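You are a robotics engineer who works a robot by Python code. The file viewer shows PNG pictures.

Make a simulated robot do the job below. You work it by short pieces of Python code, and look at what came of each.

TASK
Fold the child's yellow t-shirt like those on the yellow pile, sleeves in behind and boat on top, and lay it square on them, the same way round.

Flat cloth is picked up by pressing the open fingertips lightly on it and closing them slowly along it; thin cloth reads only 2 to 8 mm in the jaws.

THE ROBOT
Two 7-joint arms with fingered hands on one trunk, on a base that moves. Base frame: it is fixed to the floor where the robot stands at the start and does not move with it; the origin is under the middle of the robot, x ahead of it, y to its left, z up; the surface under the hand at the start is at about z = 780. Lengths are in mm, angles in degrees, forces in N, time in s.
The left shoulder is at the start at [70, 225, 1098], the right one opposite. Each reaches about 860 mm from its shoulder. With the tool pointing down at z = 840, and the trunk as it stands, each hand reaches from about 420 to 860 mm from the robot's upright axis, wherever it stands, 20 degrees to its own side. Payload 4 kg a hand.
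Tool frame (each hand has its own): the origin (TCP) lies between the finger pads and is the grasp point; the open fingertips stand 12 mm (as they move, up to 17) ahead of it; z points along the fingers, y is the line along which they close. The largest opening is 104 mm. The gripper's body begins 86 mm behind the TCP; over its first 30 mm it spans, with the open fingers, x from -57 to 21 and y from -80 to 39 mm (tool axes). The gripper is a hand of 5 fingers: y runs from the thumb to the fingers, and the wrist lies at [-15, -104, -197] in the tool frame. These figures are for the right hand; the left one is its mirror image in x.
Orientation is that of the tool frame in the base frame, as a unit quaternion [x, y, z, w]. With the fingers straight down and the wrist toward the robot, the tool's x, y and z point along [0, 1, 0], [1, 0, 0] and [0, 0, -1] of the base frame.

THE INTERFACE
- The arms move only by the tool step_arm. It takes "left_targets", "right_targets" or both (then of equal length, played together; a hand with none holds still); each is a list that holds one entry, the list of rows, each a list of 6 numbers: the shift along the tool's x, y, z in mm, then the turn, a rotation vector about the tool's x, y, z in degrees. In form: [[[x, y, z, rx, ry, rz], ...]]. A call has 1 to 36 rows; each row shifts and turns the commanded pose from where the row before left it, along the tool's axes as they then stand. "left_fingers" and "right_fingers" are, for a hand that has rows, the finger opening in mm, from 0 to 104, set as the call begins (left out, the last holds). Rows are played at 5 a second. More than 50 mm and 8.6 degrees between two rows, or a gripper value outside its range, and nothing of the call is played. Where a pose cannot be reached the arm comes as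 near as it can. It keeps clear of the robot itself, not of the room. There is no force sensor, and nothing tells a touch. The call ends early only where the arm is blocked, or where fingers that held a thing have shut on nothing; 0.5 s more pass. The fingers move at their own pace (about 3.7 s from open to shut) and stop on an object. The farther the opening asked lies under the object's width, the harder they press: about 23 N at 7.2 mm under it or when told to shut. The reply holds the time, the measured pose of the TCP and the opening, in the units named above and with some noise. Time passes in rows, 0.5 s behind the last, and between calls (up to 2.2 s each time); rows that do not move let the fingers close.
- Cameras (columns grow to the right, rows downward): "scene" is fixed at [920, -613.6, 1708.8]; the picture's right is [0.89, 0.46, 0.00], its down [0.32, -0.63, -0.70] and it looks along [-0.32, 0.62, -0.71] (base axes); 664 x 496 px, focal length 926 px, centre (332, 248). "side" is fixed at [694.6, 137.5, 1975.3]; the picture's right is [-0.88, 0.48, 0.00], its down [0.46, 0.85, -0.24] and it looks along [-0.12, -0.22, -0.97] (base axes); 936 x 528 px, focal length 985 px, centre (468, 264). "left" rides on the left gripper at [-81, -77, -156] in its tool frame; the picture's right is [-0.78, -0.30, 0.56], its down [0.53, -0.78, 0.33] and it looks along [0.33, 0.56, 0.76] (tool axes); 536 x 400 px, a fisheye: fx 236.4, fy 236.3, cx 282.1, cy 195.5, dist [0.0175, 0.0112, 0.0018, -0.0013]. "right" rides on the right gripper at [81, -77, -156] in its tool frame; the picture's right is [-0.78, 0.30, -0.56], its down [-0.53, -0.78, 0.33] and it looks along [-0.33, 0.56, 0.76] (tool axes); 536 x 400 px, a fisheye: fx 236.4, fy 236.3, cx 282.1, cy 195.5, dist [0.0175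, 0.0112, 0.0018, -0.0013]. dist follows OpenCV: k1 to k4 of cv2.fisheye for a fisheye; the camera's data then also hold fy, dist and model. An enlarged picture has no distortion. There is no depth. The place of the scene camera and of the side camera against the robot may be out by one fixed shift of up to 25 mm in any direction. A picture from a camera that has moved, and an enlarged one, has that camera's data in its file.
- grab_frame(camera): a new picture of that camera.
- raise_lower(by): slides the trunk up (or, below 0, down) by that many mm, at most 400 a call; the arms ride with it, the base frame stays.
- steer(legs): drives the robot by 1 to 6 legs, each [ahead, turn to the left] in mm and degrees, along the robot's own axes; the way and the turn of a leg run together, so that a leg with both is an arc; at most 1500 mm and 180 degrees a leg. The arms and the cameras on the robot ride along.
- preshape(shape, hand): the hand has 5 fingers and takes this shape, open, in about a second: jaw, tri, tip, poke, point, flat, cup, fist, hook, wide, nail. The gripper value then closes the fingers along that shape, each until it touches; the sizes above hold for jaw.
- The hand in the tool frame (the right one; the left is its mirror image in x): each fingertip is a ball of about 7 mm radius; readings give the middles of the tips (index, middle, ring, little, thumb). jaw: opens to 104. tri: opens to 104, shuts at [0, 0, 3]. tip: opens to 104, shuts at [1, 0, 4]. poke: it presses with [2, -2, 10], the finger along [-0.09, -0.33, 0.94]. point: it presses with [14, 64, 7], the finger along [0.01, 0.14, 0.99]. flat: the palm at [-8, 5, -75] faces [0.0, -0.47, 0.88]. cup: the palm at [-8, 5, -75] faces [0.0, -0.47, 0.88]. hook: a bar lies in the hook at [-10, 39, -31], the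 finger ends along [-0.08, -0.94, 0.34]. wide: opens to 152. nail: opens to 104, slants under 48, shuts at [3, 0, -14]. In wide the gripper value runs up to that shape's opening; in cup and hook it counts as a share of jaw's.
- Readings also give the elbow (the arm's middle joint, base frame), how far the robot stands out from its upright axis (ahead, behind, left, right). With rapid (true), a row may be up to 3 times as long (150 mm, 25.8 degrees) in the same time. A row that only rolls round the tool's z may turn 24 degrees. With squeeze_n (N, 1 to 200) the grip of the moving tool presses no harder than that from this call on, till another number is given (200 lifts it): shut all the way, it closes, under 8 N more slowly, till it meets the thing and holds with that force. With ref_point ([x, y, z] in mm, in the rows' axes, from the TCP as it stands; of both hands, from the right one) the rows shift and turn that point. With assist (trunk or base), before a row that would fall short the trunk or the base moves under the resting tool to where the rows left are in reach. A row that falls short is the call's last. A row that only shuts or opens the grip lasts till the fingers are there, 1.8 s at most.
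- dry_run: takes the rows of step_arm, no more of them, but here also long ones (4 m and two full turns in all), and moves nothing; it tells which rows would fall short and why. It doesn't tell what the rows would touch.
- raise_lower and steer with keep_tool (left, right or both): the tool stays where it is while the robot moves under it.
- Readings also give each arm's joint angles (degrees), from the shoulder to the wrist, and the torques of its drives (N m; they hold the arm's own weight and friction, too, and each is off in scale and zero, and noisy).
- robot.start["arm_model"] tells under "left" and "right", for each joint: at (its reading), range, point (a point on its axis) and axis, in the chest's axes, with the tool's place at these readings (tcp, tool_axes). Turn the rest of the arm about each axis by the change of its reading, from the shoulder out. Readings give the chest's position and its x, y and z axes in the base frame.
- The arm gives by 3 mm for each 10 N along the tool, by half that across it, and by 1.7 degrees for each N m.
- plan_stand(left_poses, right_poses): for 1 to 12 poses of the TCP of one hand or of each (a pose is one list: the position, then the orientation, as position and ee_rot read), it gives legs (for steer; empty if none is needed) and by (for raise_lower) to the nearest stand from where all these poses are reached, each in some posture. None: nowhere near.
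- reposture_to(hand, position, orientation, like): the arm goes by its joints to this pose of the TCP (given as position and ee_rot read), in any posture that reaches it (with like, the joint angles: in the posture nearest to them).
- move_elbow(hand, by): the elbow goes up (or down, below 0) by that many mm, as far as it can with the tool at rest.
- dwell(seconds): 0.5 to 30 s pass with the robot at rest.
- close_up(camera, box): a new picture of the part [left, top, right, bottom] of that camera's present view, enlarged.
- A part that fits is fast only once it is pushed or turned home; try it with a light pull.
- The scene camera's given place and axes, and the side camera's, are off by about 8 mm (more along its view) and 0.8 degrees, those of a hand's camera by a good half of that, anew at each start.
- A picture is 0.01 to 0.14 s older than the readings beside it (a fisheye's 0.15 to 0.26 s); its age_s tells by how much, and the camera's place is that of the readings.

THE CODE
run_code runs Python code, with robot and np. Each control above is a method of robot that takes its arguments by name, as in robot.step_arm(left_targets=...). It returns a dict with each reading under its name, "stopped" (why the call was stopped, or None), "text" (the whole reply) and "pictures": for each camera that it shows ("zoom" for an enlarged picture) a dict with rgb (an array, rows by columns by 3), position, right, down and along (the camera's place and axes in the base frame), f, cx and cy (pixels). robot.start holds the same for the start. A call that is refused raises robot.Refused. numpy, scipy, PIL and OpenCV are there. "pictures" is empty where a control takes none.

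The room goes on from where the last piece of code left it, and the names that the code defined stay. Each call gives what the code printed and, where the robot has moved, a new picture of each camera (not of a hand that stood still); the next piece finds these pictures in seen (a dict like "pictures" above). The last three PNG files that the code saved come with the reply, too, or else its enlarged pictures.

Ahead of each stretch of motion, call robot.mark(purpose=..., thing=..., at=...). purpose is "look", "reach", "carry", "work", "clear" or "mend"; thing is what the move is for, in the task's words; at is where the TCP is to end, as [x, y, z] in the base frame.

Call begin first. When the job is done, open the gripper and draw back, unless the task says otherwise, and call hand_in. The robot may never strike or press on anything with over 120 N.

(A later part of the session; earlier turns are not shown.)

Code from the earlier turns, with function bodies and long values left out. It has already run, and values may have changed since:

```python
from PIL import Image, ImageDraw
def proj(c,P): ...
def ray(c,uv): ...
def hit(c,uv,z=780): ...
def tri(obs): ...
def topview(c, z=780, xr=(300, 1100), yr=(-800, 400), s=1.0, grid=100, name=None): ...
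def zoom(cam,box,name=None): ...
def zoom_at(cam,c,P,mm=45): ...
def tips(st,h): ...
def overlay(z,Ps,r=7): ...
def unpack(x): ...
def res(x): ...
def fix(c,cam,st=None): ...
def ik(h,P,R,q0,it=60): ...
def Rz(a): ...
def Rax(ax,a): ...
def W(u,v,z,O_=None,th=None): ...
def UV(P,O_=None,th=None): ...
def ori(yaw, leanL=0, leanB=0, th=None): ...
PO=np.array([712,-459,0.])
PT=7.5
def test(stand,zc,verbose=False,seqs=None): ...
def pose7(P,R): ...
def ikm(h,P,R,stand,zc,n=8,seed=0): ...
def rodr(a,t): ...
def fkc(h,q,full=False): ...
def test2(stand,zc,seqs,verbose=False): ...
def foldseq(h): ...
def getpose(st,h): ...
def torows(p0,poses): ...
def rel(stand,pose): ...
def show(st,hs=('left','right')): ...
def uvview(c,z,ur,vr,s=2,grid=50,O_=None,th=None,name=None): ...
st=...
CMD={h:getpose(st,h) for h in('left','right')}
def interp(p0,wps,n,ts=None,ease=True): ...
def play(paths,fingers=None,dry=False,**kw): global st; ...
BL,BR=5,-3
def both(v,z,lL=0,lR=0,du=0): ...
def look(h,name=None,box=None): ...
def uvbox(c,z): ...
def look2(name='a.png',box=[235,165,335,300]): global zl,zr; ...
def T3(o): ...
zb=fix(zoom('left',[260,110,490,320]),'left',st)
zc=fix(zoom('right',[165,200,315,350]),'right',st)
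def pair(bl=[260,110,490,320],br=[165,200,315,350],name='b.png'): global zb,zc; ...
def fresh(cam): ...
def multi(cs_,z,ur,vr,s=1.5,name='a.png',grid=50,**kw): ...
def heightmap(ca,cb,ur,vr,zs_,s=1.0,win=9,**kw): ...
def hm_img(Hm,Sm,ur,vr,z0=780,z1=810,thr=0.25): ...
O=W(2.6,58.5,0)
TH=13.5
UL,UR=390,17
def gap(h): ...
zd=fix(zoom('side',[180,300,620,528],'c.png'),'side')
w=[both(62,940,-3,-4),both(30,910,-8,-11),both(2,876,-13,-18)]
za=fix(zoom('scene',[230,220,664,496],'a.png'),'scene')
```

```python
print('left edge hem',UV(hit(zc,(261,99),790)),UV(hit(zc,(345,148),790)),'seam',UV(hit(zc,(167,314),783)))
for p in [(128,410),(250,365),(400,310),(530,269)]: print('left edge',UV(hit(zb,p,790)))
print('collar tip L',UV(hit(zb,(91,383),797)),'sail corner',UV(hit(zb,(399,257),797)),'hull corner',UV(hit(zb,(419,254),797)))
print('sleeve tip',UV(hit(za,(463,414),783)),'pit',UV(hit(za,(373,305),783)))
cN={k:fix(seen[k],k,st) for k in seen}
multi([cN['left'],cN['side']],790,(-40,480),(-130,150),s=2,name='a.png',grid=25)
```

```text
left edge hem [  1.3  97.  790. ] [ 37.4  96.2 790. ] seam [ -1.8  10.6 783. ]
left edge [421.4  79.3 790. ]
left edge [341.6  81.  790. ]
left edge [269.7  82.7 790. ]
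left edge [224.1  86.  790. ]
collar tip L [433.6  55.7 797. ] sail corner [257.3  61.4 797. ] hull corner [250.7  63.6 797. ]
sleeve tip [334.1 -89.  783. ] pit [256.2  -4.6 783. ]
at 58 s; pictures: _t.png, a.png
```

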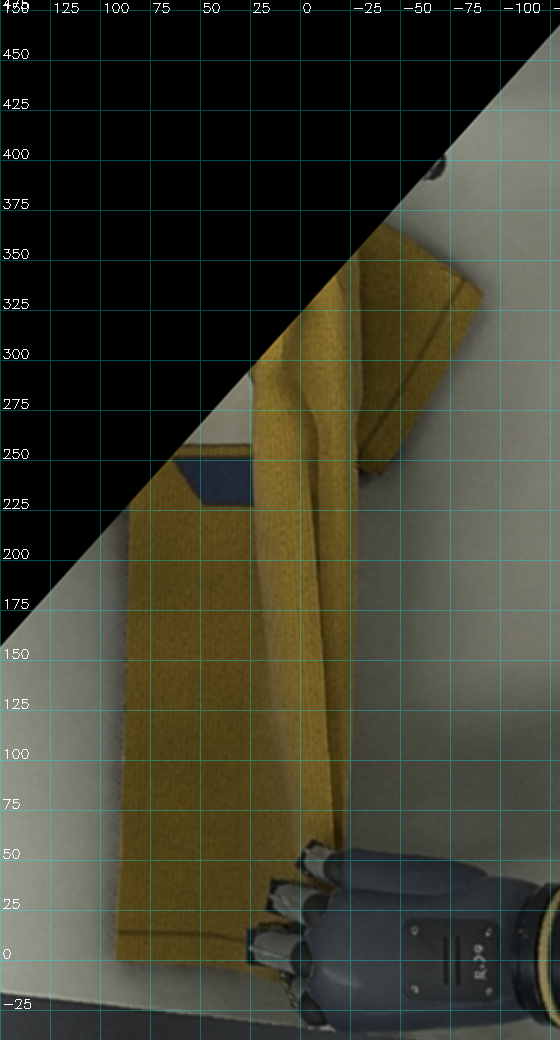

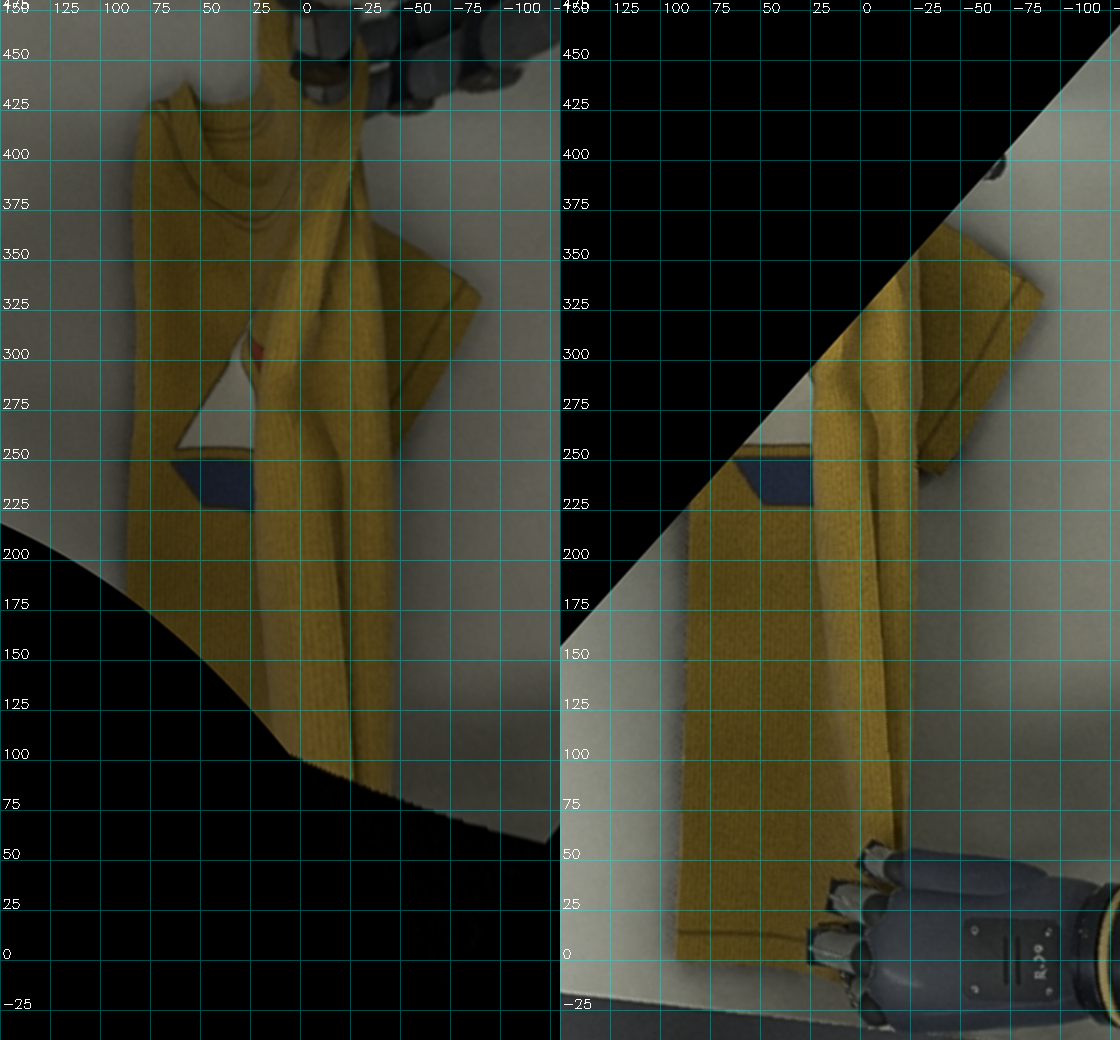

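```python
def both2(vl,vr,zl,zr=None,lL=0,lR=0,du=0):
    zr=zl if zr is None else zr
    return {'left':(W(UL+du,vl,zl),ori(-90,lL,BL)),'right':(W(UR-du,vr,zr),ori(90,lR,BR))}
w=[both2(-6,-1,895,892,-14,-19),both2(-26,-12,910,905,-15,-20)]
robot.mark(purpose='work',thing="t-shirt's right side and sleeve, folded behind",at=[float(a) for a in W(UL,-95,800)])
play({h:interp(CMD[h],[p[h] for p in w],5) for h in('left','right')})
print(gap('left'),gap('right'))
za=fix(zoom('scene',[230,220,664,496],'a.png'),'scene')
pair([260,110,490,320],[185,180,315,310],'b.png')
def multi(cs_,z,ur,vr,s=1.5,name='a.png',grid=50,**kw):
    ims=[]
    for c in cs_:
        uvview(c,z,ur,vr,s,grid,name='/tmp/_t.bmp',**kw); ims.append(np.array(Image.open('/tmp/_t.bmp')))
    Image.fromarray(np.hstack(ims)).save(name)
multi([zb,fresh('side'),zc],790,(-40,480),(-130,130),s=2,name='c.png',grid=25)
```

```text
t 59.7 stopped None chest [234.8, -32.5, 1097.6]
left uvz [390.4 -25.7 909.9] err [ 0.4  0.3 -0.1] rot [-0.2 -0.2  0.1] w 4.0 elbow [652.0, 319.0, 1047.0] 
   tips z [894.5 897.8 904.4 917.5 903.6] tq [21.6, 2.06, 6.41, 0.92, 0.09, 0.52, 0.02]
right uvz [ 16.2 -12.6 904.2] err [-0.8 -0.6 -0.8] rot [0.1 0.4 0.1] w 0.0 elbow [501.0, -458.0, 1024.0] 
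   tips z [894.7 894.1 895.3 906.2 890.7] tq [12.03, -0.27, 8.5, 0.92, 0.54, 1.02, 0.27]
["left joints allow a turn about the tool's z of: [70.0, -200.0]", "right joints allow a turn about the tool's z of: [20.0, -170.0]"]
[16.6 18.4] [18.1 20.3]
at 60 s; pictures: scene, right, left, side, a.png, b.png, c.png
```

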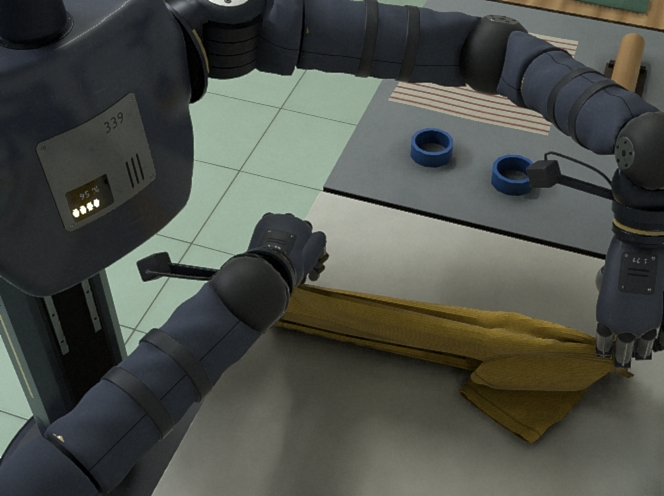

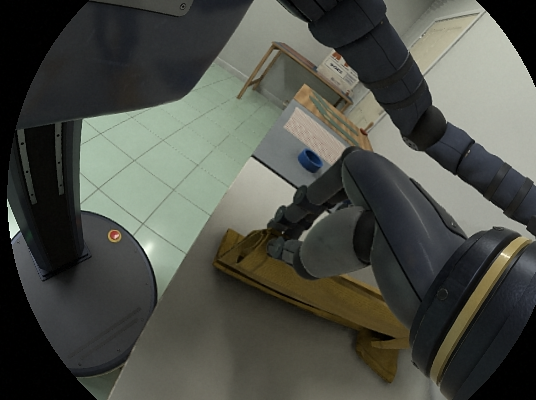

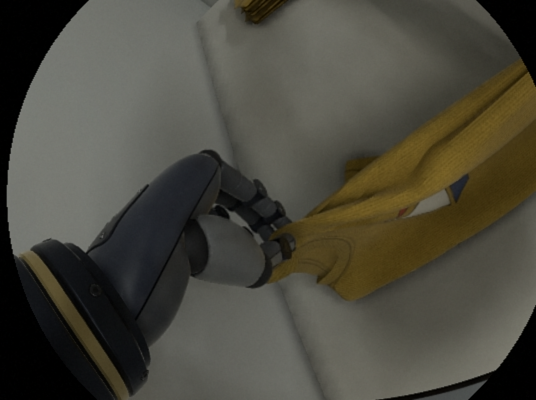

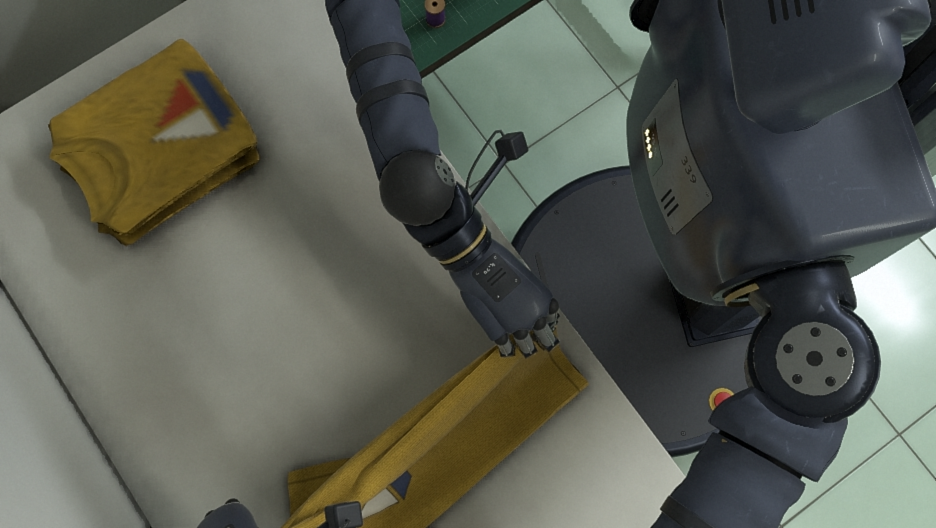

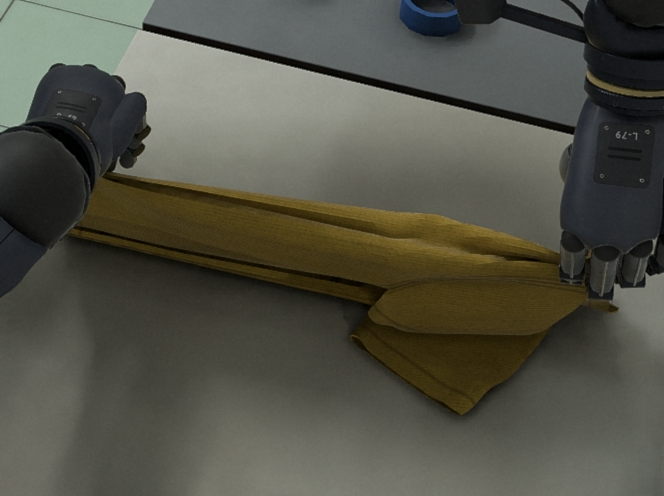

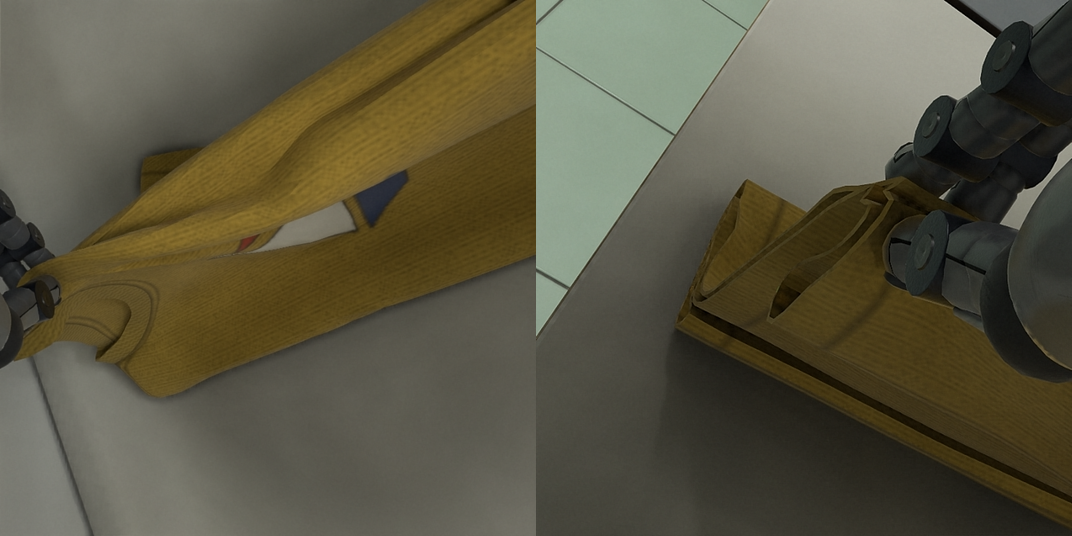

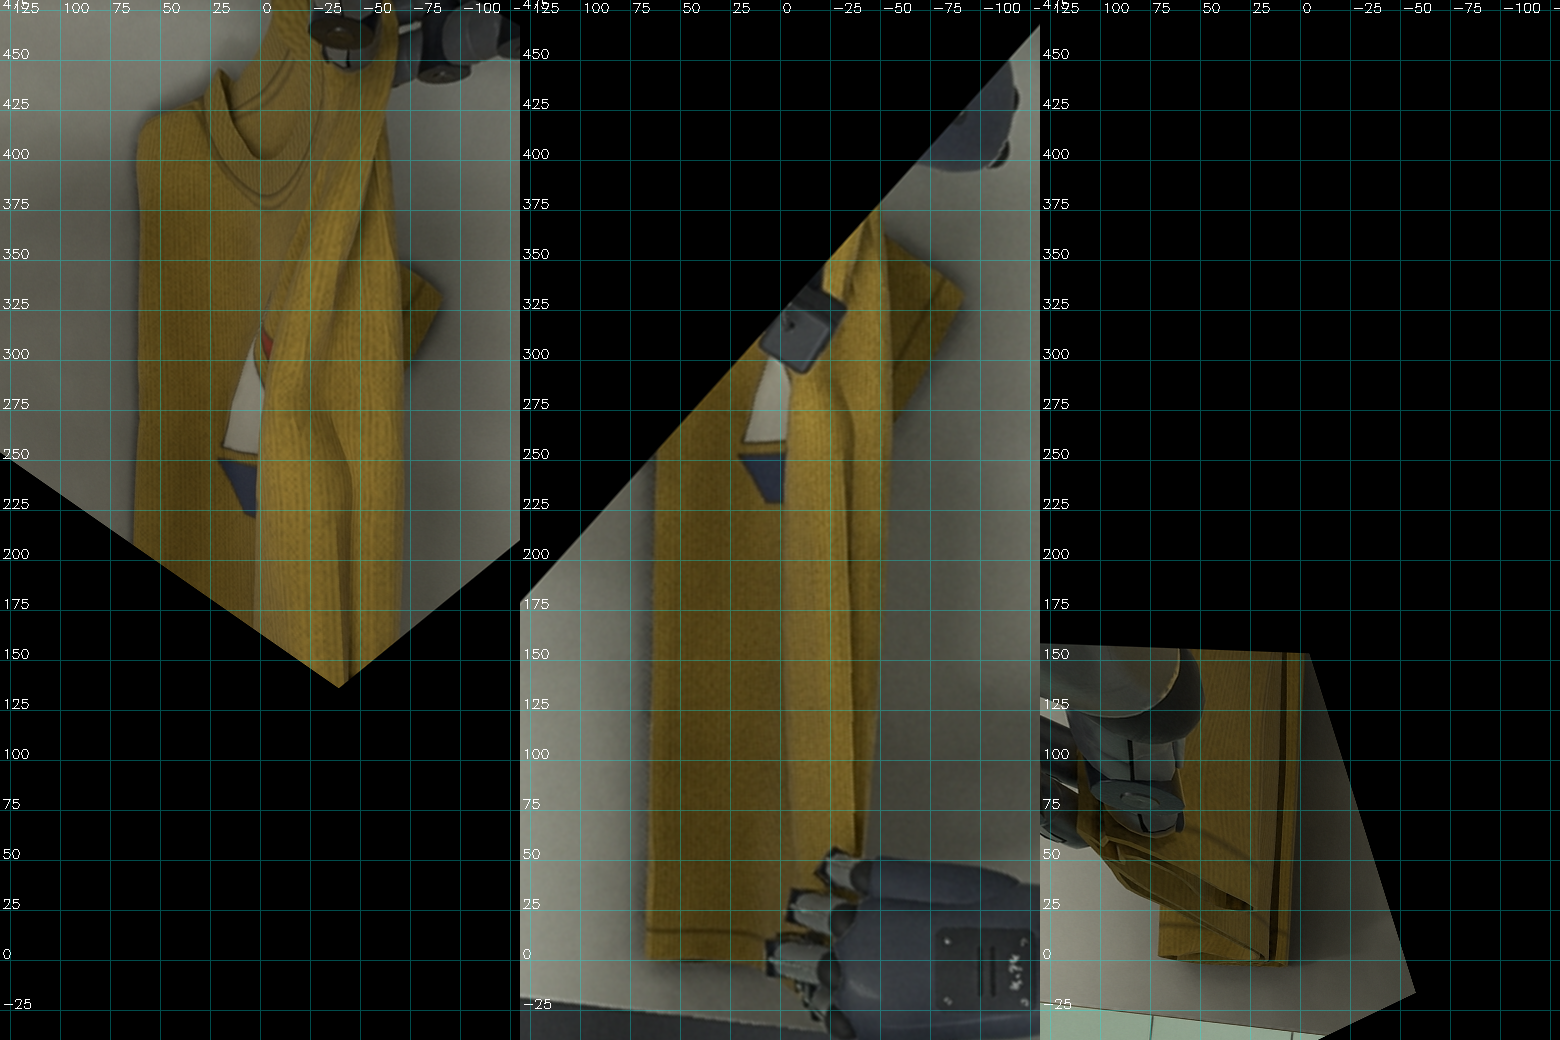

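```python
w=[both2(-39,-23,877,875,-18,-24),both2(-66,-52,845,843,-22,-29),both2(-90,-79,818,817,-24,-33),both2(-103,-94,801,799,-25,-35)]
robot.mark(purpose='work',thing="t-shirt's right side and sleeve, folded behind",at=[float(a) for a in W(UL,-103,801)])
play({h:interp(CMD[h],[p[h] for p in w],12) for h in('left','right')})
print(gap('left'),gap('right'))
za=fix(zoom('scene',[230,270,664,496],'a.png'),'scene')
pair([260,110,490,320],[205,180,315,290],'b.png')
multi([fresh('left'),fresh('side')],792,(-40,480),(-170,110),s=2,name='c.png',grid=25)
```

```text
t 63.1 stopped None chest [234.7, -32.7, 1097.0]
left uvz [ 390.7 -103.   801.2] err [ 0.7 -0.   0.2] rot [0.1 0.1 0.1] w 4.0 elbow [679.0, 221.0, 1016.0] 
   tips z [784.1 787.8 795.4 807.3 795.5] tq [25.34, 1.65, 5.67, 1.4, -0.02, 0.35, 0.03]
right uvz [ 15.6 -95.  799.2] err [-1.4 -1.   0.2] rot [0.2 0.5 0.1] w 0.0 elbow [401.0, -502.0, 927.0] 
   tips z [792.5 791.  791.6 800.3 783.9] tq [11.12, 2.04, 7.38, 2.67, 0.73, 0.3, 0.23]
["left joints allow a turn about the tool's z of: [40.0, -150.0]", "right joints allow a turn about the tool's z of: [40.0, -140.0]"]
[16.6 18.4] [17.9 18.6]
at 63 s; pictures: scene, right, left, side, a.png, b.png, c.png
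```

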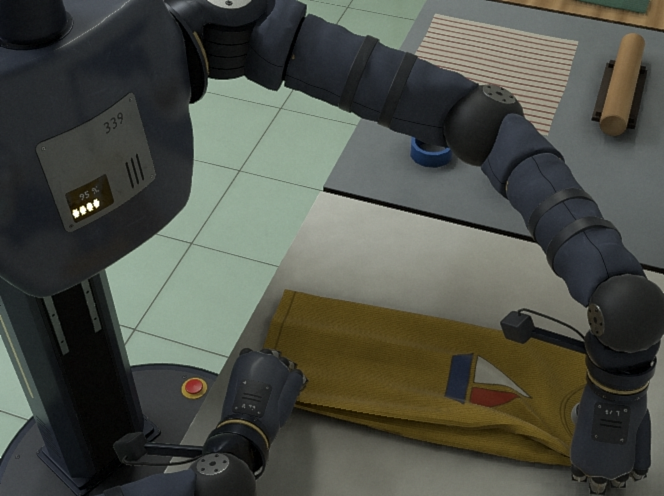

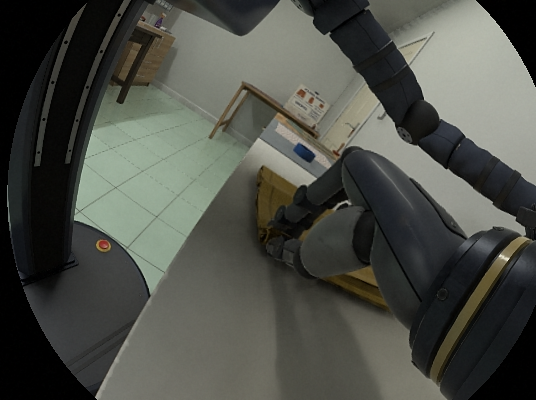

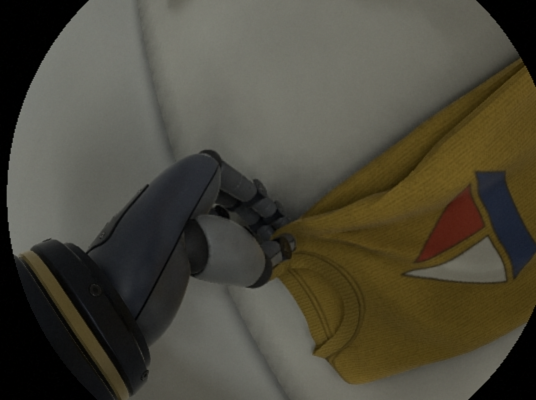

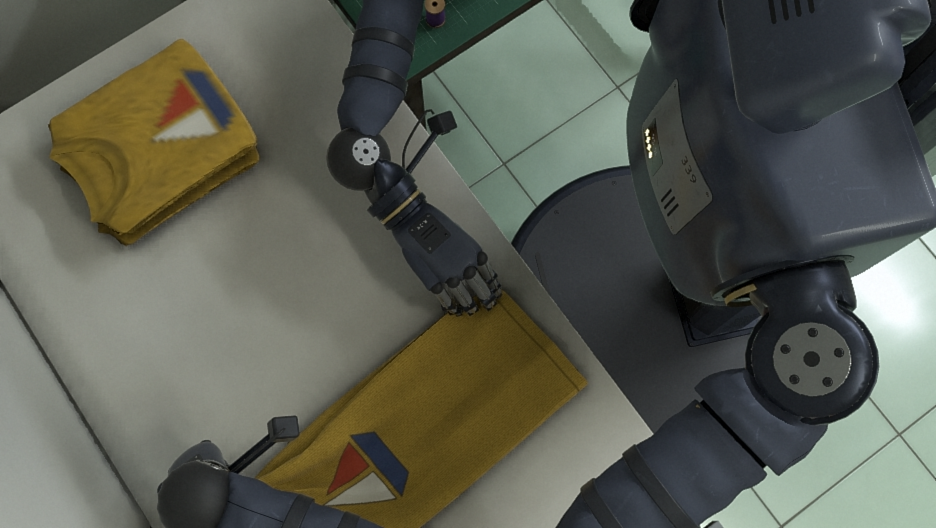

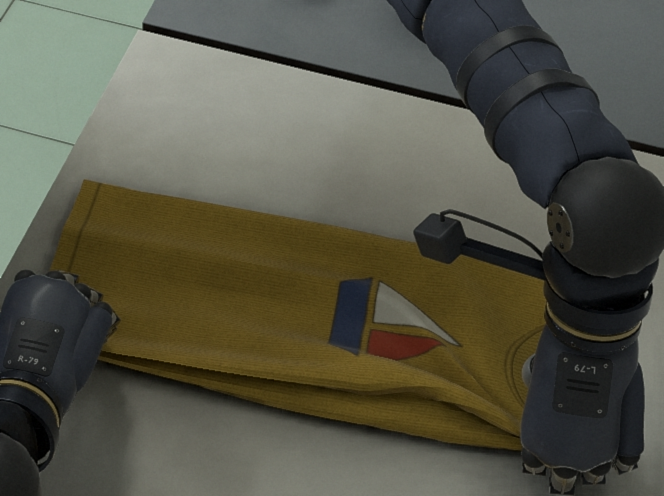

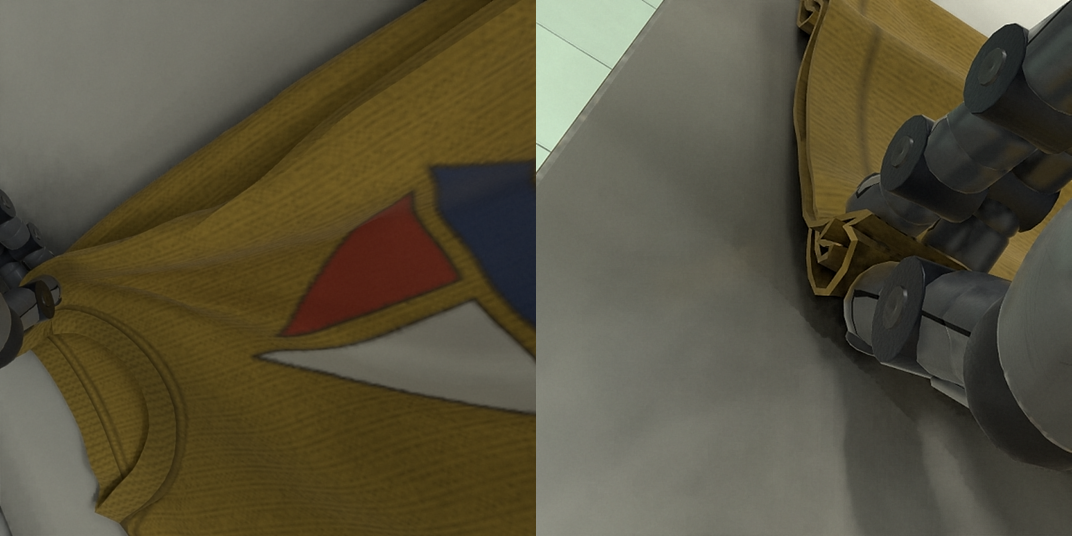

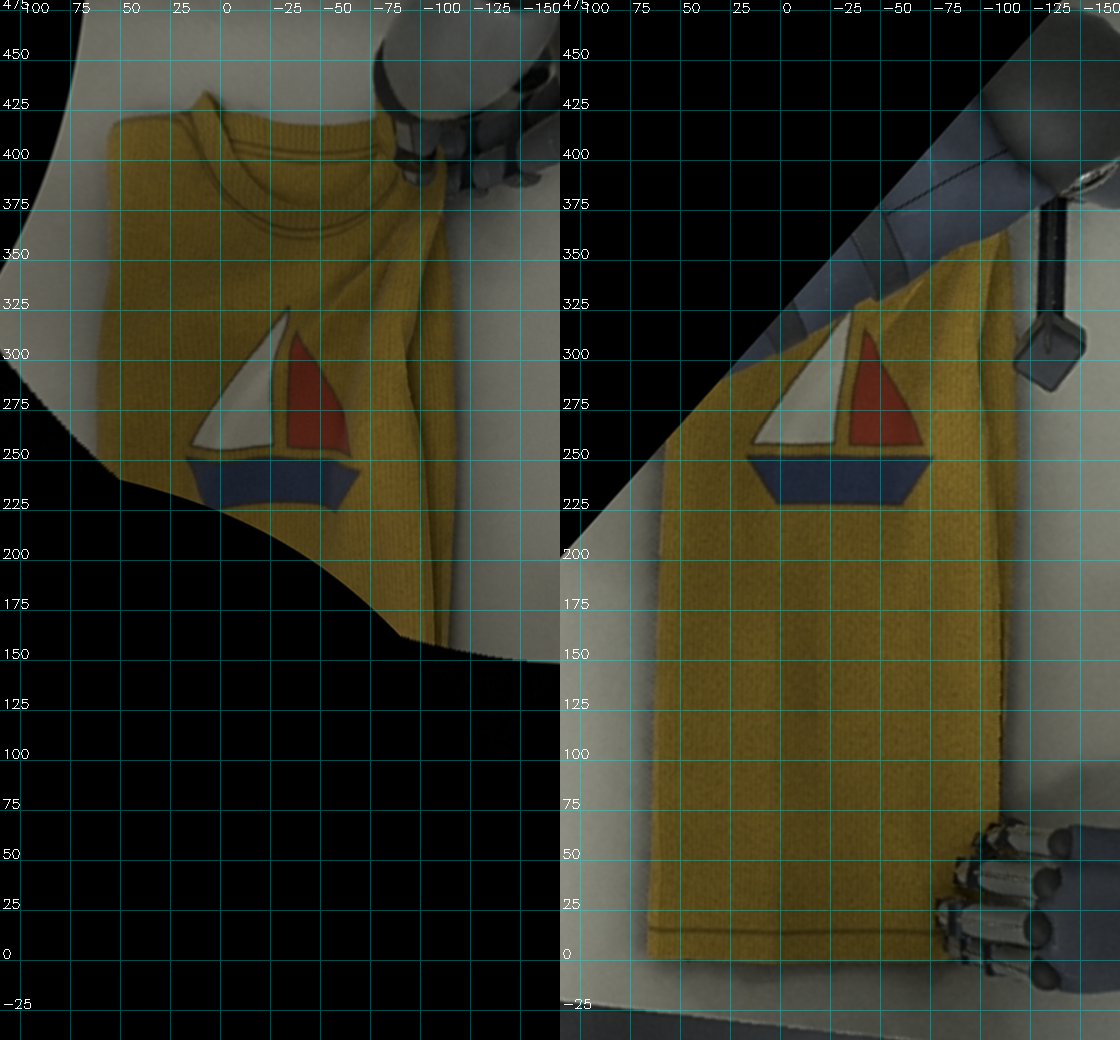

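```python
PHI,LAM=12,11
def mid(u,vc,z,b=0,hs=70,O_=None,th=None,phi=None,lam=None):
    phi=PHI if phi is None else phi; lam=LAM if lam is None else lam
    return {'left':(W(u,vc+hs,z,O_,th),ori(-phi,lam,b,th)),'right':(W(u,vc-hs,z,O_,th),ori(phi,-lam,b,th))}
def pile(u,z,b,**k): return mid(u,-2,z,b,O_=PO,th=PT,**k)
fin=[mid(212,-26,797,2),mid(212,-26,1030,8),pile(255,1040,20),pile(140,960,30),pile(12,860,42),pile(-30,900,42)]
seqs={h:[p[h] for p in fin] for h in('left','right')}
x0,y0,h0=234.8,-32.5,-15.9
resu=[]
for L in(0,40,80,120):
    for dh in(0,-8,-16,-24):
        a=np.radians(h0+dh/2); s_=(x0+L*np.cos(a),y0+L*np.sin(a),h0+dh)
        for zc in(1098,1170):
            o=test2(s_,zc,seqs); resu.append((min(min(v) for v in o.values()),min(min(v[2:]) for v in o.values()),L,dh,zc,o))
resu.sort(key=lambda r:-r[0])
for r in resu[:6]: print(r)
resu.sort(key=lambda r:-r[1])
for r in resu[:8]: print(r)
print([r for r in resu if r[2]==0 and r[3]==0])
rel_=[both2(-116,-107,812,810,-25,-35),both2(-135,-128,835,833,-22,-30),both2(-110,-120,885,885,-10,-15),mid(212,-26,850,2),mid(212,-26,797,2),mid(212,-26,1030,8)]
r=play({h:[p[h] for p in rel_] for h in('left','right')},dry=True)
```

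```text
(-53, -53, 0, 0, 1098, {'left': [2, -34, -53, 9, 2, -43], 'right': [37, 37, -40, 61, 43, 38]})
(-85, -72, 0, -8, 1098, {'left': [-46, -85, 19, 21, 11, 6], 'right': [28, 28, -72, 50, 48, 45]})
(-89, -43, 0, 0, 1170, {'left': [10, -89, 2, 9, -13, -43], 'right': [37, 36, -36, 58, 44, 41]})
(-105, -55, 40, 0, 1098, {'left': [-72, -105, 10, 12, 2, -55], 'right': [37, 32, 18, 61, 41, 20]})
(-133, -108, 0, -16, 1098, {'left': [-99, -133, 34, 19, 10, 3], 'right': [18, 19, -108, 32, 52, 51]})
(-155, -29, 40, -8, 1098, {'left': [-135, -155, 25, 18, 10, 3], 'right': [29, 28, -29, 60, 46, 42]})
(-412, 5, 80, -8, 1170, {'left': [-48, -412, 30, 14, 9, 5], 'right': [30, 29, 34, 62, 44, 41]})
(-226, 3, 80, -8, 1098, {'left': [-226, -219, 28, 12, 8, 3], 'right': [29, 28, 30, 64, 43, 38]})
(-357, 3, 120, -8, 1170, {'left': [-88, -357, 24, 7, 8, 3], 'right': [30, 23, 50, 56, 46, 39]})
(-263, 2, 120, -16, 1170, {'left': [-83, -263, 20, 2, 14, 8], 'right': [21, 19, 34, 59, 46, 43]})
(-310, 1, 120, -8, 1098, {'left': [-310, -255, 23, 7, 6, 1], 'right': [29, 26, 49, 53, 40, 32]})
(-306, -13, 80, -16, 1170, {'left': [-61, -306, 25, 9, 14, 10], 'right': [21, 20, -13, 52, 47, 45]})
(-254, -20, 80, -16, 1098, {'left': [-254, -222, 24, 7, 11, 1], 'right': [20, 19, -20, 53, 49, 44]})
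(-280, -24, 40, -8, 1170, {'left': [1, -280, 26, 21, 10, 6], 'right': [29, 29, -24, 59, 45, 43]})
[(-89, -43, 0, 0, 1170, {'left': [10, -89, 2, 9, -13, -43], 'right': [37, 36, -36, 58, 44, 41]}), (-53, -53, 0, 0, 1098, {'left': [2, -34, -53, 9, 2, -43], 'right': [37, 37, -40, 61, 43, 38]})]
left hand would fall short: row 4, 6 (row 4: joint 4 at its end (1 is at the shoulder); short by 9.0 mm and 3.0 degrees; the last pose is in reach with the trunk moved by -50.0 mm; with assist the robot looks for a place from which the rows are in reach)
left fingertips at the last pose, as now bent (base frame): [[713.0, 91.0, 1028.0], [710.0, 106.0, 1026.0], [704.0, 123.0, 1027.0], [703.0, 140.0, 1036.0], [698.0, 94.0, 1030.0]]
right fingertips at the last pose, as now bent (base frame): [[736.0, -31.0, 1027.0], [743.0, -45.0, 1024.0], [746.0, -64.0, 1025.0], [753.0, -80.0, 1035.0], [724.0, -44.0, 1025.0]]
at 63 s; pictures: scene, side
```

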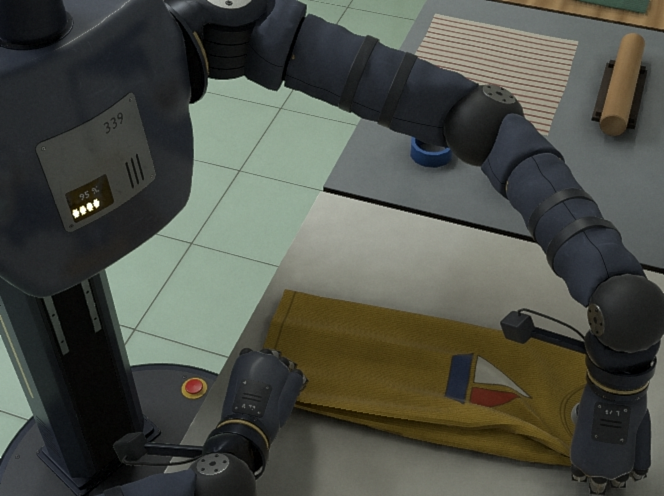

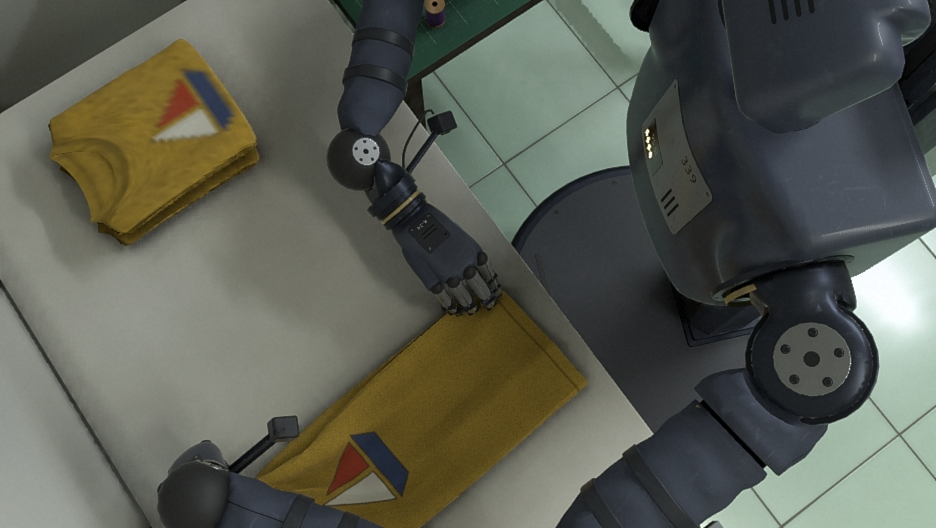

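```python
robot.mark(purpose='clear',thing="t-shirt's right fold",at=[float(a) for a in W(UL-30,-125,880)])
wl=[both2(-105,-96,803,801,-25,-35),both2(-116,-107,812,810,-25,-35),both2(-134,-127,834,832,-22,-30),{'left':(W(UL-30,-125,880),ori(-75,-5,BL)),'right':(W(UR+30,-135,880),ori(75,-15,BR))}]
play({h:interp(CMD[h],[p[h] for p in wl],13,ts=[0,2,5,9,13],ease=False) for h in('left','right')},50)
za=fix(zoom('scene',[230,270,664,496],'a.png'),'scene')
multi([fresh('left'),fresh('side'),fresh('right')],792,(-40,480),(-170,110),s=2,name='c.png',grid=25)
```

```text
t 67.2 stopped None chest [234.6, -32.4, 1097.8]
left uvz [ 360.6 -124.9  880.4] err [0.6 0.1 0.4] rot [-0.1  0.1 -0.1] w 50.0 elbow [659.0, 292.0, 1019.0] 
   tips z [867.2 868.2 875.  887.3 871.6] tq [21.81, 1.17, 6.84, 1.18, 0.04, 0.6, -0.02]
right uvz [  45.9 -135.   879.9] err [-1.1 -0.  -0.1] rot [ 0.   0.3 -0.1] w 51.0 elbow [439.0, -523.0, 1030.0] 
   tips z [877.4 875.5 877.5 887.4 861.7] tq [12.52, 0.72, 8.93, 1.14, 0.52, 1.03, 0.23]
["left joints allow a turn about the tool's z of: [90.0, -180.0]", "right joints allow a turn about the tool's z of: [170.0, -160.0]"]
at 67 s; pictures: scene, right, left, side, a.png, c.png
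```

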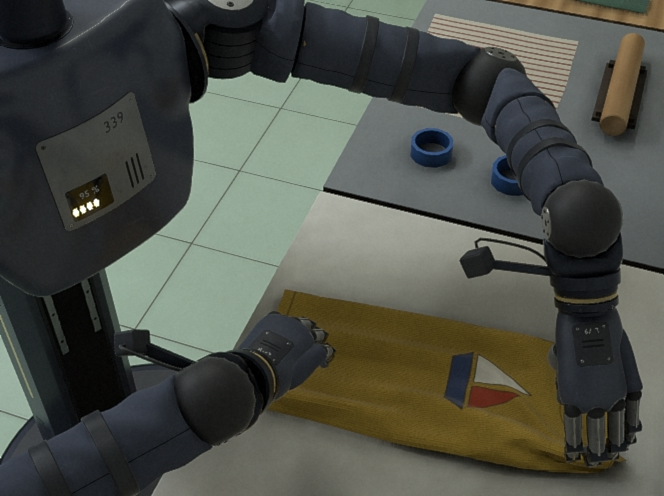

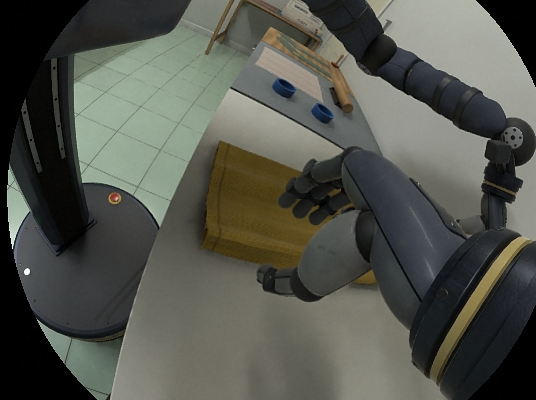

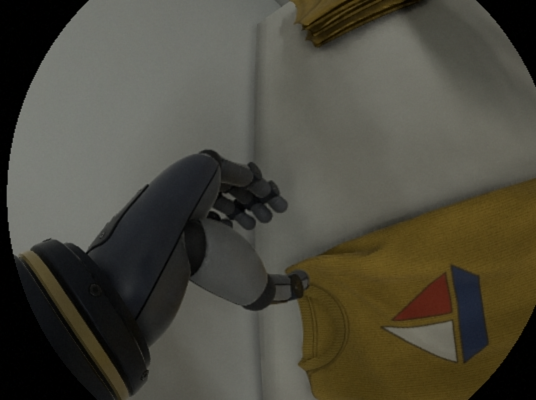

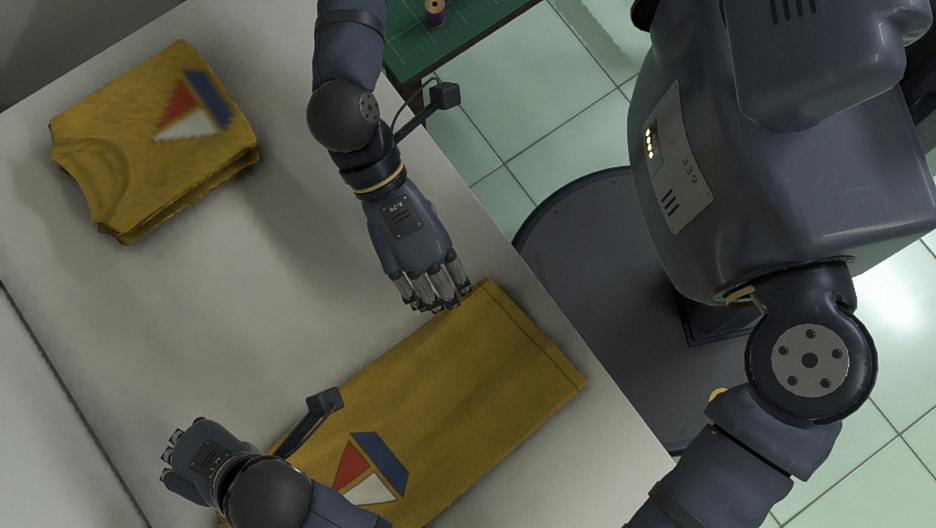

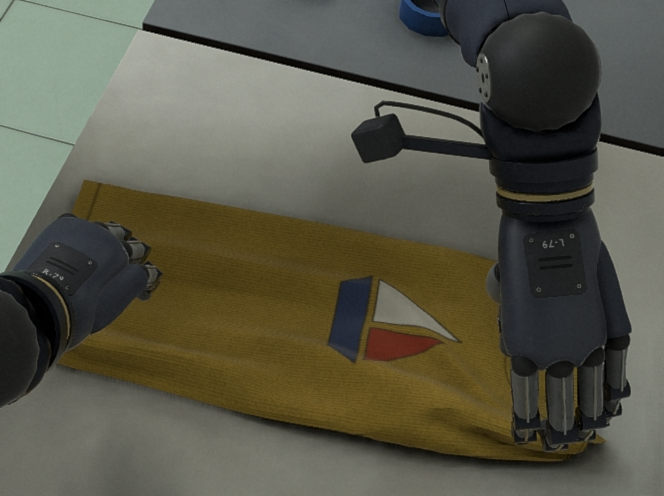

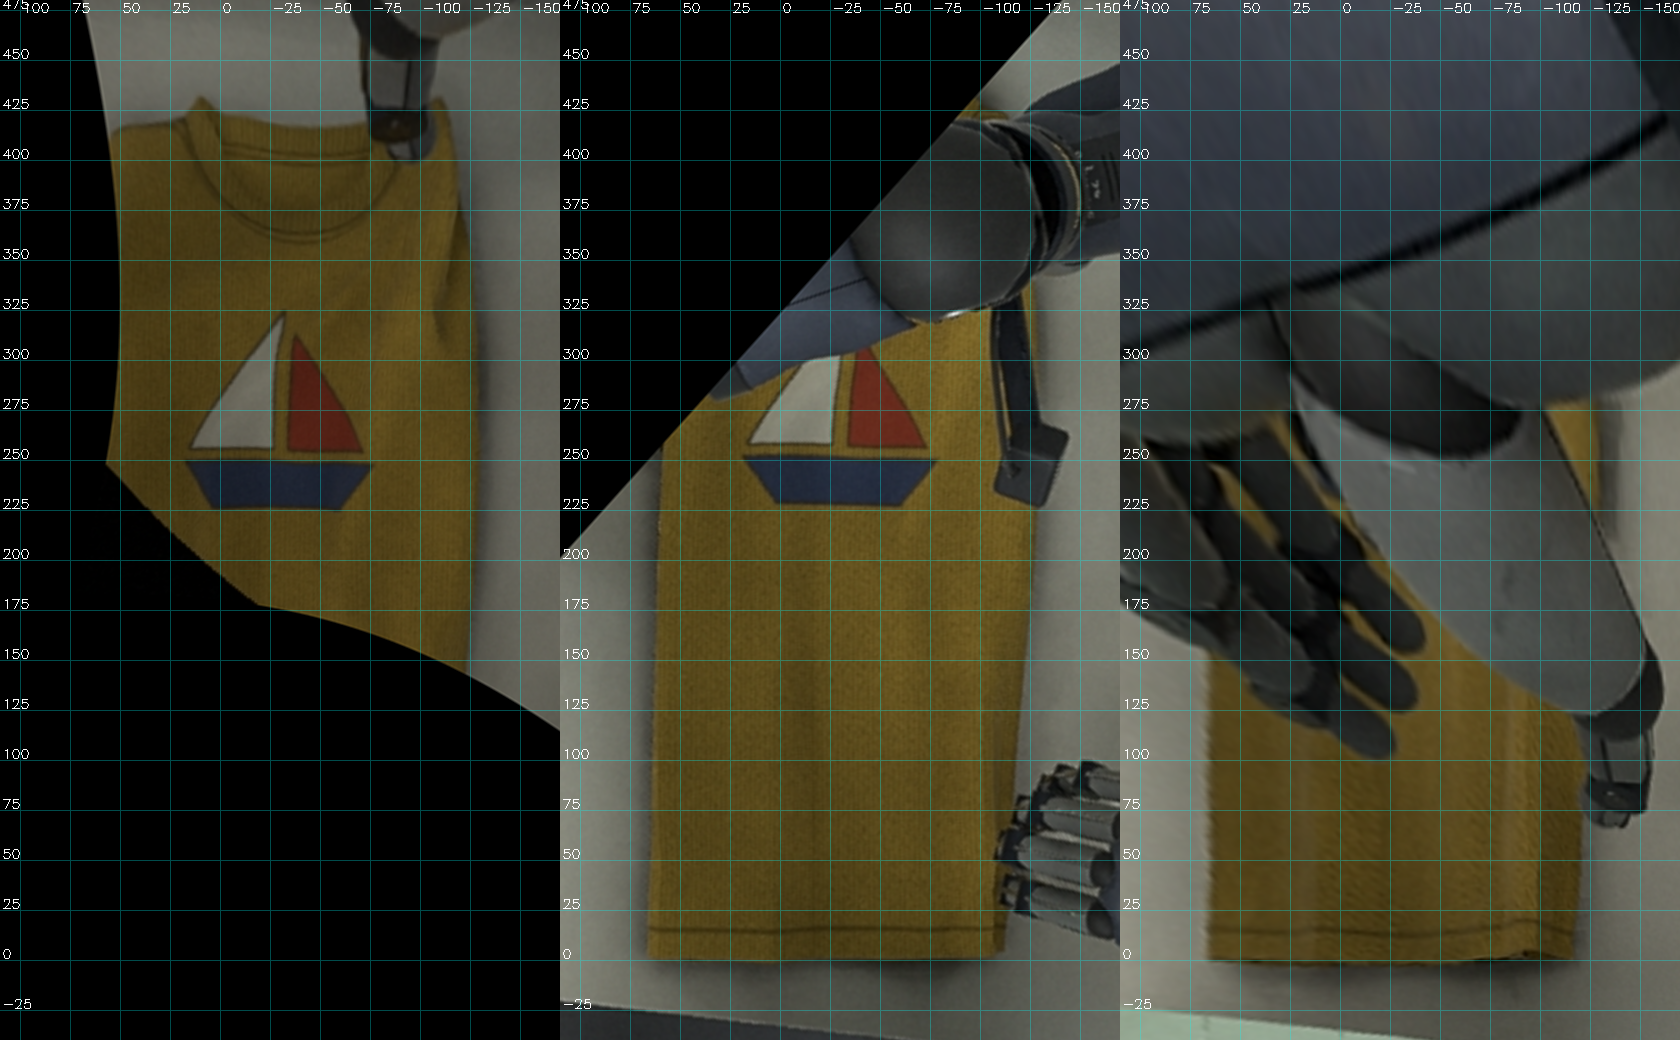

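```python
pair([275,225,395,345],[190,135,290,270],'a.png')
cb=fix(zoom('scene',[330,300,560,480]),'scene'); cd=fix(zoom('side',[270,300,560,528]),'side')
Hm,Sm=heightmap(cb,cd,(80,330),(-150,90),np.arange(778,820,0.7),win=12); Image.fromarray(hm_img(Hm,Sm,(80,330),(-150,90),780,815)).save('b.png')
fin=[mid(212,-33,797,2,hs=74),mid(212,-33,900,4,hs=74),mid(212,-33,1020,8,hs=74)]
for dh in(0,6,10,14):
    print(dh,test2((x0,y0,h0+dh),1098,{h:[p[h] for p in fin] for h in('left','right')}))
fin2=[pile(255,1040,20,hs=74),pile(140,960,30,hs=74),pile(12,860,42,hs=74),pile(-30,900,42,hs=74)]
resu=[]
for L in(60,100,140):
    for dh in(-14,-20,-26,-32):
        a=np.radians(h0+10+dh/2); s_=(x0+L*np.cos(a),y0+L*np.sin(a),h0+10+dh)
        for zc in(1098,1170):
            o=test2(s_,zc,{h:[p[h] for p in fin2] for h in('left','right')}); resu.append((min(min(v) for v in o.values()),L,dh,zc,np.round(s_),o))
resu.sort(key=lambda r:-r[0])
for r in resu[:8]: print(r)
```

```text
0 {'left': [2, -66, -41], 'right': [39, 39, 38]}
6 {'left': [6, -11, 1], 'right': [39, 33, 33]}
10 {'left': [9, 3, 4], 'right': [35, 30, 29]}
14 {'left': [12, 6, 7], 'right': [31, 26, 26]}
(5, 100, -26, 1170, array([329., -65., -32.]), {'left': [22, 5, 14, 8], 'right': [21, 56, 46, 43]})
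(4, 100, -20, 1170, array([331., -60., -26.]), {'left': [25, 9, 10, 4], 'right': [40, 62, 44, 40]})
(2, 60, -14, 1170, array([293., -46., -20.]), {'left': [21, 17, 5, 2], 'right': [27, 59, 43, 39]})
(2, 100, -20, 1098, array([331., -60., -26.]), {'left': [24, 8, 8, 2], 'right': [36, 62, 43, 38]})
(2, 140, -20, 1170, array([369., -71., -26.]), {'left': [20, 3, 8, 2], 'right': [51, 55, 43, 38]})
(-12, 60, -14, 1098, array([293., -46., -20.]), {'left': [20, 17, 5, -12], 'right': [21, 63, 41, 35]})
(-13, 60, -20, 1170, array([293., -49., -26.]), {'left': [31, 16, 11, 7], 'right': [-13, 59, 45, 42]})
(-14, 140, -20, 1098, array([369., -71., -26.]), {'left': [21, 6, 5, -14], 'right': [50, 52, 40, 29]})
at 67 s; pictures: a.png, b.png
```

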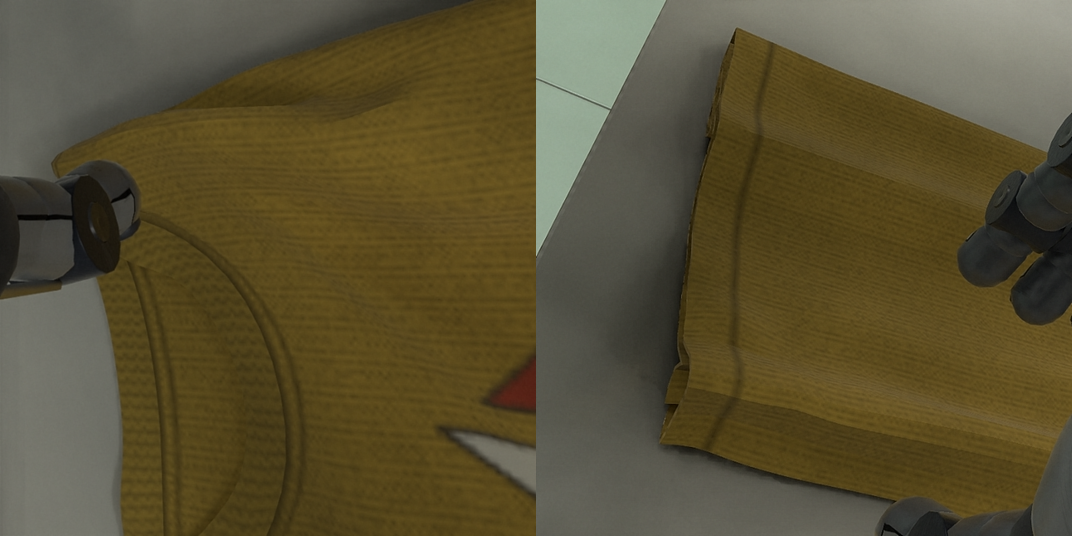

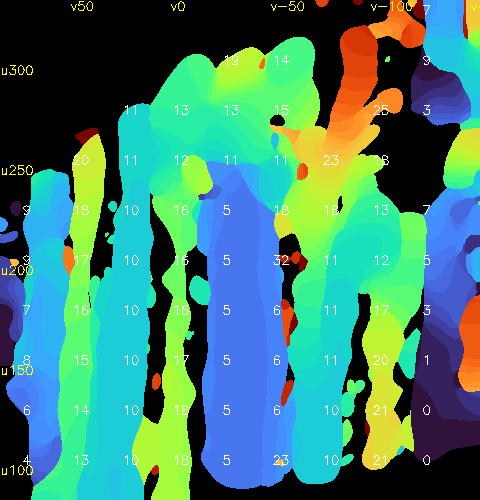

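```python
resu=[]
for x in(260,290,320):
    for y in(-70,-100,-130):
        for hd in(-18,-24,-30):
            for zc in(1098,):
                o=test2((x,y,hd),zc,{h:[p[h] for p in fin2] for h in('left','right')}); resu.append((min(min(v) for v in o.values()),x,y,hd,zc,o))
resu.sort(key=lambda r:-r[0])
for r in resu[:12]: print(r)
resu=[]
for x in(180,210,240):
    for y in(-110,-150,-190):
        for hd in(-3,-10,-17):
            o=test2((x,y,hd),1098,{h:[p[h] for p in fin+fin2] for h in('left','right')}); resu.append((min(min(v) for v in o.values()),x,y,hd,o))
resu.sort(key=lambda r:-r[0])
for r in resu[:6]: print(r)
```

```text
(10, 260, -130, -18, 1098, {'left': [32, 18, 14, 10], 'right': [34, 60, 40, 31]})
(10, 290, -130, -24, 1098, {'left': [27, 10, 15, 11], 'right': [36, 59, 40, 31]})
(9, 290, -100, -24, 1098, {'left': [28, 12, 12, 9], 'right': [28, 63, 44, 36]})
(9, 290, -130, -18, 1098, {'left': [31, 14, 14, 9], 'right': [48, 53, 36, 27]})
(7, 260, -100, -18, 1098, {'left': [26, 20, 13, 7], 'right': [23, 64, 45, 36]})
(7, 290, -130, -30, 1098, {'left': [25, 7, 16, 8], 'right': [8, 54, 44, 35]})
(7, 320, -130, -24, 1098, {'left': [24, 7, 15, 7], 'right': [43, 52, 35, 27]})
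(6, 290, -100, -18, 1098, {'left': [28, 16, 12, 6], 'right': [43, 57, 40, 32]})
(6, 320, -100, -24, 1098, {'left': [25, 8, 12, 6], 'right': [43, 56, 40, 32]})
(6, 320, -130, -18, 1098, {'left': [27, 10, 12, 6], 'right': [54, 46, 31, 24]})
(5, 290, -70, -24, 1098, {'left': [30, 14, 10, 5], 'right': [5, 64, 45, 41]})
(3, 320, -70, -24, 1098, {'left': [26, 10, 9, 3], 'right': [38, 61, 43, 37]})
(9, 210, -190, -10, {'left': [15, 9, 10, 26, 30, 20, 12], 'right': [20, 20, 20, 36, 57, 35, 26]})
(7, 180, -190, -3, {'left': [25, 19, 19, 7, 20, 18, 16], 'right': [27, 28, 28, 33, 58, 36, 27]})
(6, 210, -150, -10, {'left': [12, 6, 7, 18, 24, 18, 12], 'right': [26, 27, 27, 26, 62, 40, 31]})
(5, 240, -150, -3, {'left': [11, 5, 6, 10, 15, 10, 6], 'right': [36, 36, 36, 56, 48, 32, 24]})
(4, 210, -150, -3, {'left': [17, 11, 11, 4, 14, 11, 8], 'right': [35, 35, 35, 43, 55, 37, 28]})
(4, 240, -190, -3, {'left': [14, 8, 8, 18, 22, 17, 12], 'right': [29, 30, 29, 58, 44, 27, 4]})
at 67 s; pictures: none, as the robot has not moved
```

```python
robot.mark(purpose='reach',thing="t-shirt's middle, at both side folds",at=[float(a) for a in W(212,41,797)])
st=robot.steer(legs=[[0,13]]); show(st)
CMD={h:getpose(st,h) for h in('left','right')}
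O2,TH2=O.copy(),TH
O=W(212,-33.5,0); TH=13.0     # frame at the half-fold line
PHI,LAM=11,10
HS=74.5
wl=[(W(70,78,865),ori(-35,6,3)),mid(0,0,830,2,hs=HS)['left'],mid(0,0,806,2,hs=HS)['left']]
wr=[(W(-55,-62,868),ori(42,-11,0)),mid(0,0,830,2,hs=HS)['right'],mid(0,0,806,2,hs=HS)['right']]
print(UV(CMD['left'][0]),UV(CMD['right'][0]))
pa={'left':interp(CMD['left'],wl,16,ts=[0,7,13,16]),'right':interp(CMD['right'],wr,16,ts=[0,7,13,16])}
ext=[mid(0,0,796,2,hs=HS),mid(0,0,900,4,hs=HS),mid(0,0,1020,8,hs=HS),mid(20,-40,1075,10,hs=HS)]
r=play({h:pa[h]+[e[h] for e in ext] for h in pa},dry=True)
```

```text
t 68.5 stopped None base [238.4, -31.9, -2.7] chest [235.0, -33.2, 1097.8]
left [867.9, 112.3, 880.4] uv [378.9  21.  880.4] w 50.0 q [70.5, 40.9, -63.0, 88.5, 71.1, -69.4, -4.8] elbow [575.0, 379.0, 1019.0]
right [591.4, -37.8, 879.7] uv [ 75.  -60.4 879.7] w 51.0 q [74.7, 38.8, -82.2, 115.2, 112.7, -53.3, -37.3] elbow [545.0, -464.0, 1029.0]
[166.4  56.  880.4] [-136.7  -28.1  879.7]
every row is in reach
left fingertips at the last pose, as now bent (base frame): [[762.0, 54.0, 1079.0], [762.0, 71.0, 1076.0], [762.0, 88.0, 1078.0], [762.0, 105.0, 1088.0], [698.0, 58.0, 1065.0]]
right fingertips at the last pose, as now bent (base frame): [[790.0, -67.0, 1079.0], [798.0, -82.0, 1076.0], [805.0, -97.0, 1078.0], [811.0, -113.0, 1088.0], [734.0, -99.0, 1065.0]]
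at 69 s; pictures: scene, right, left, side
```

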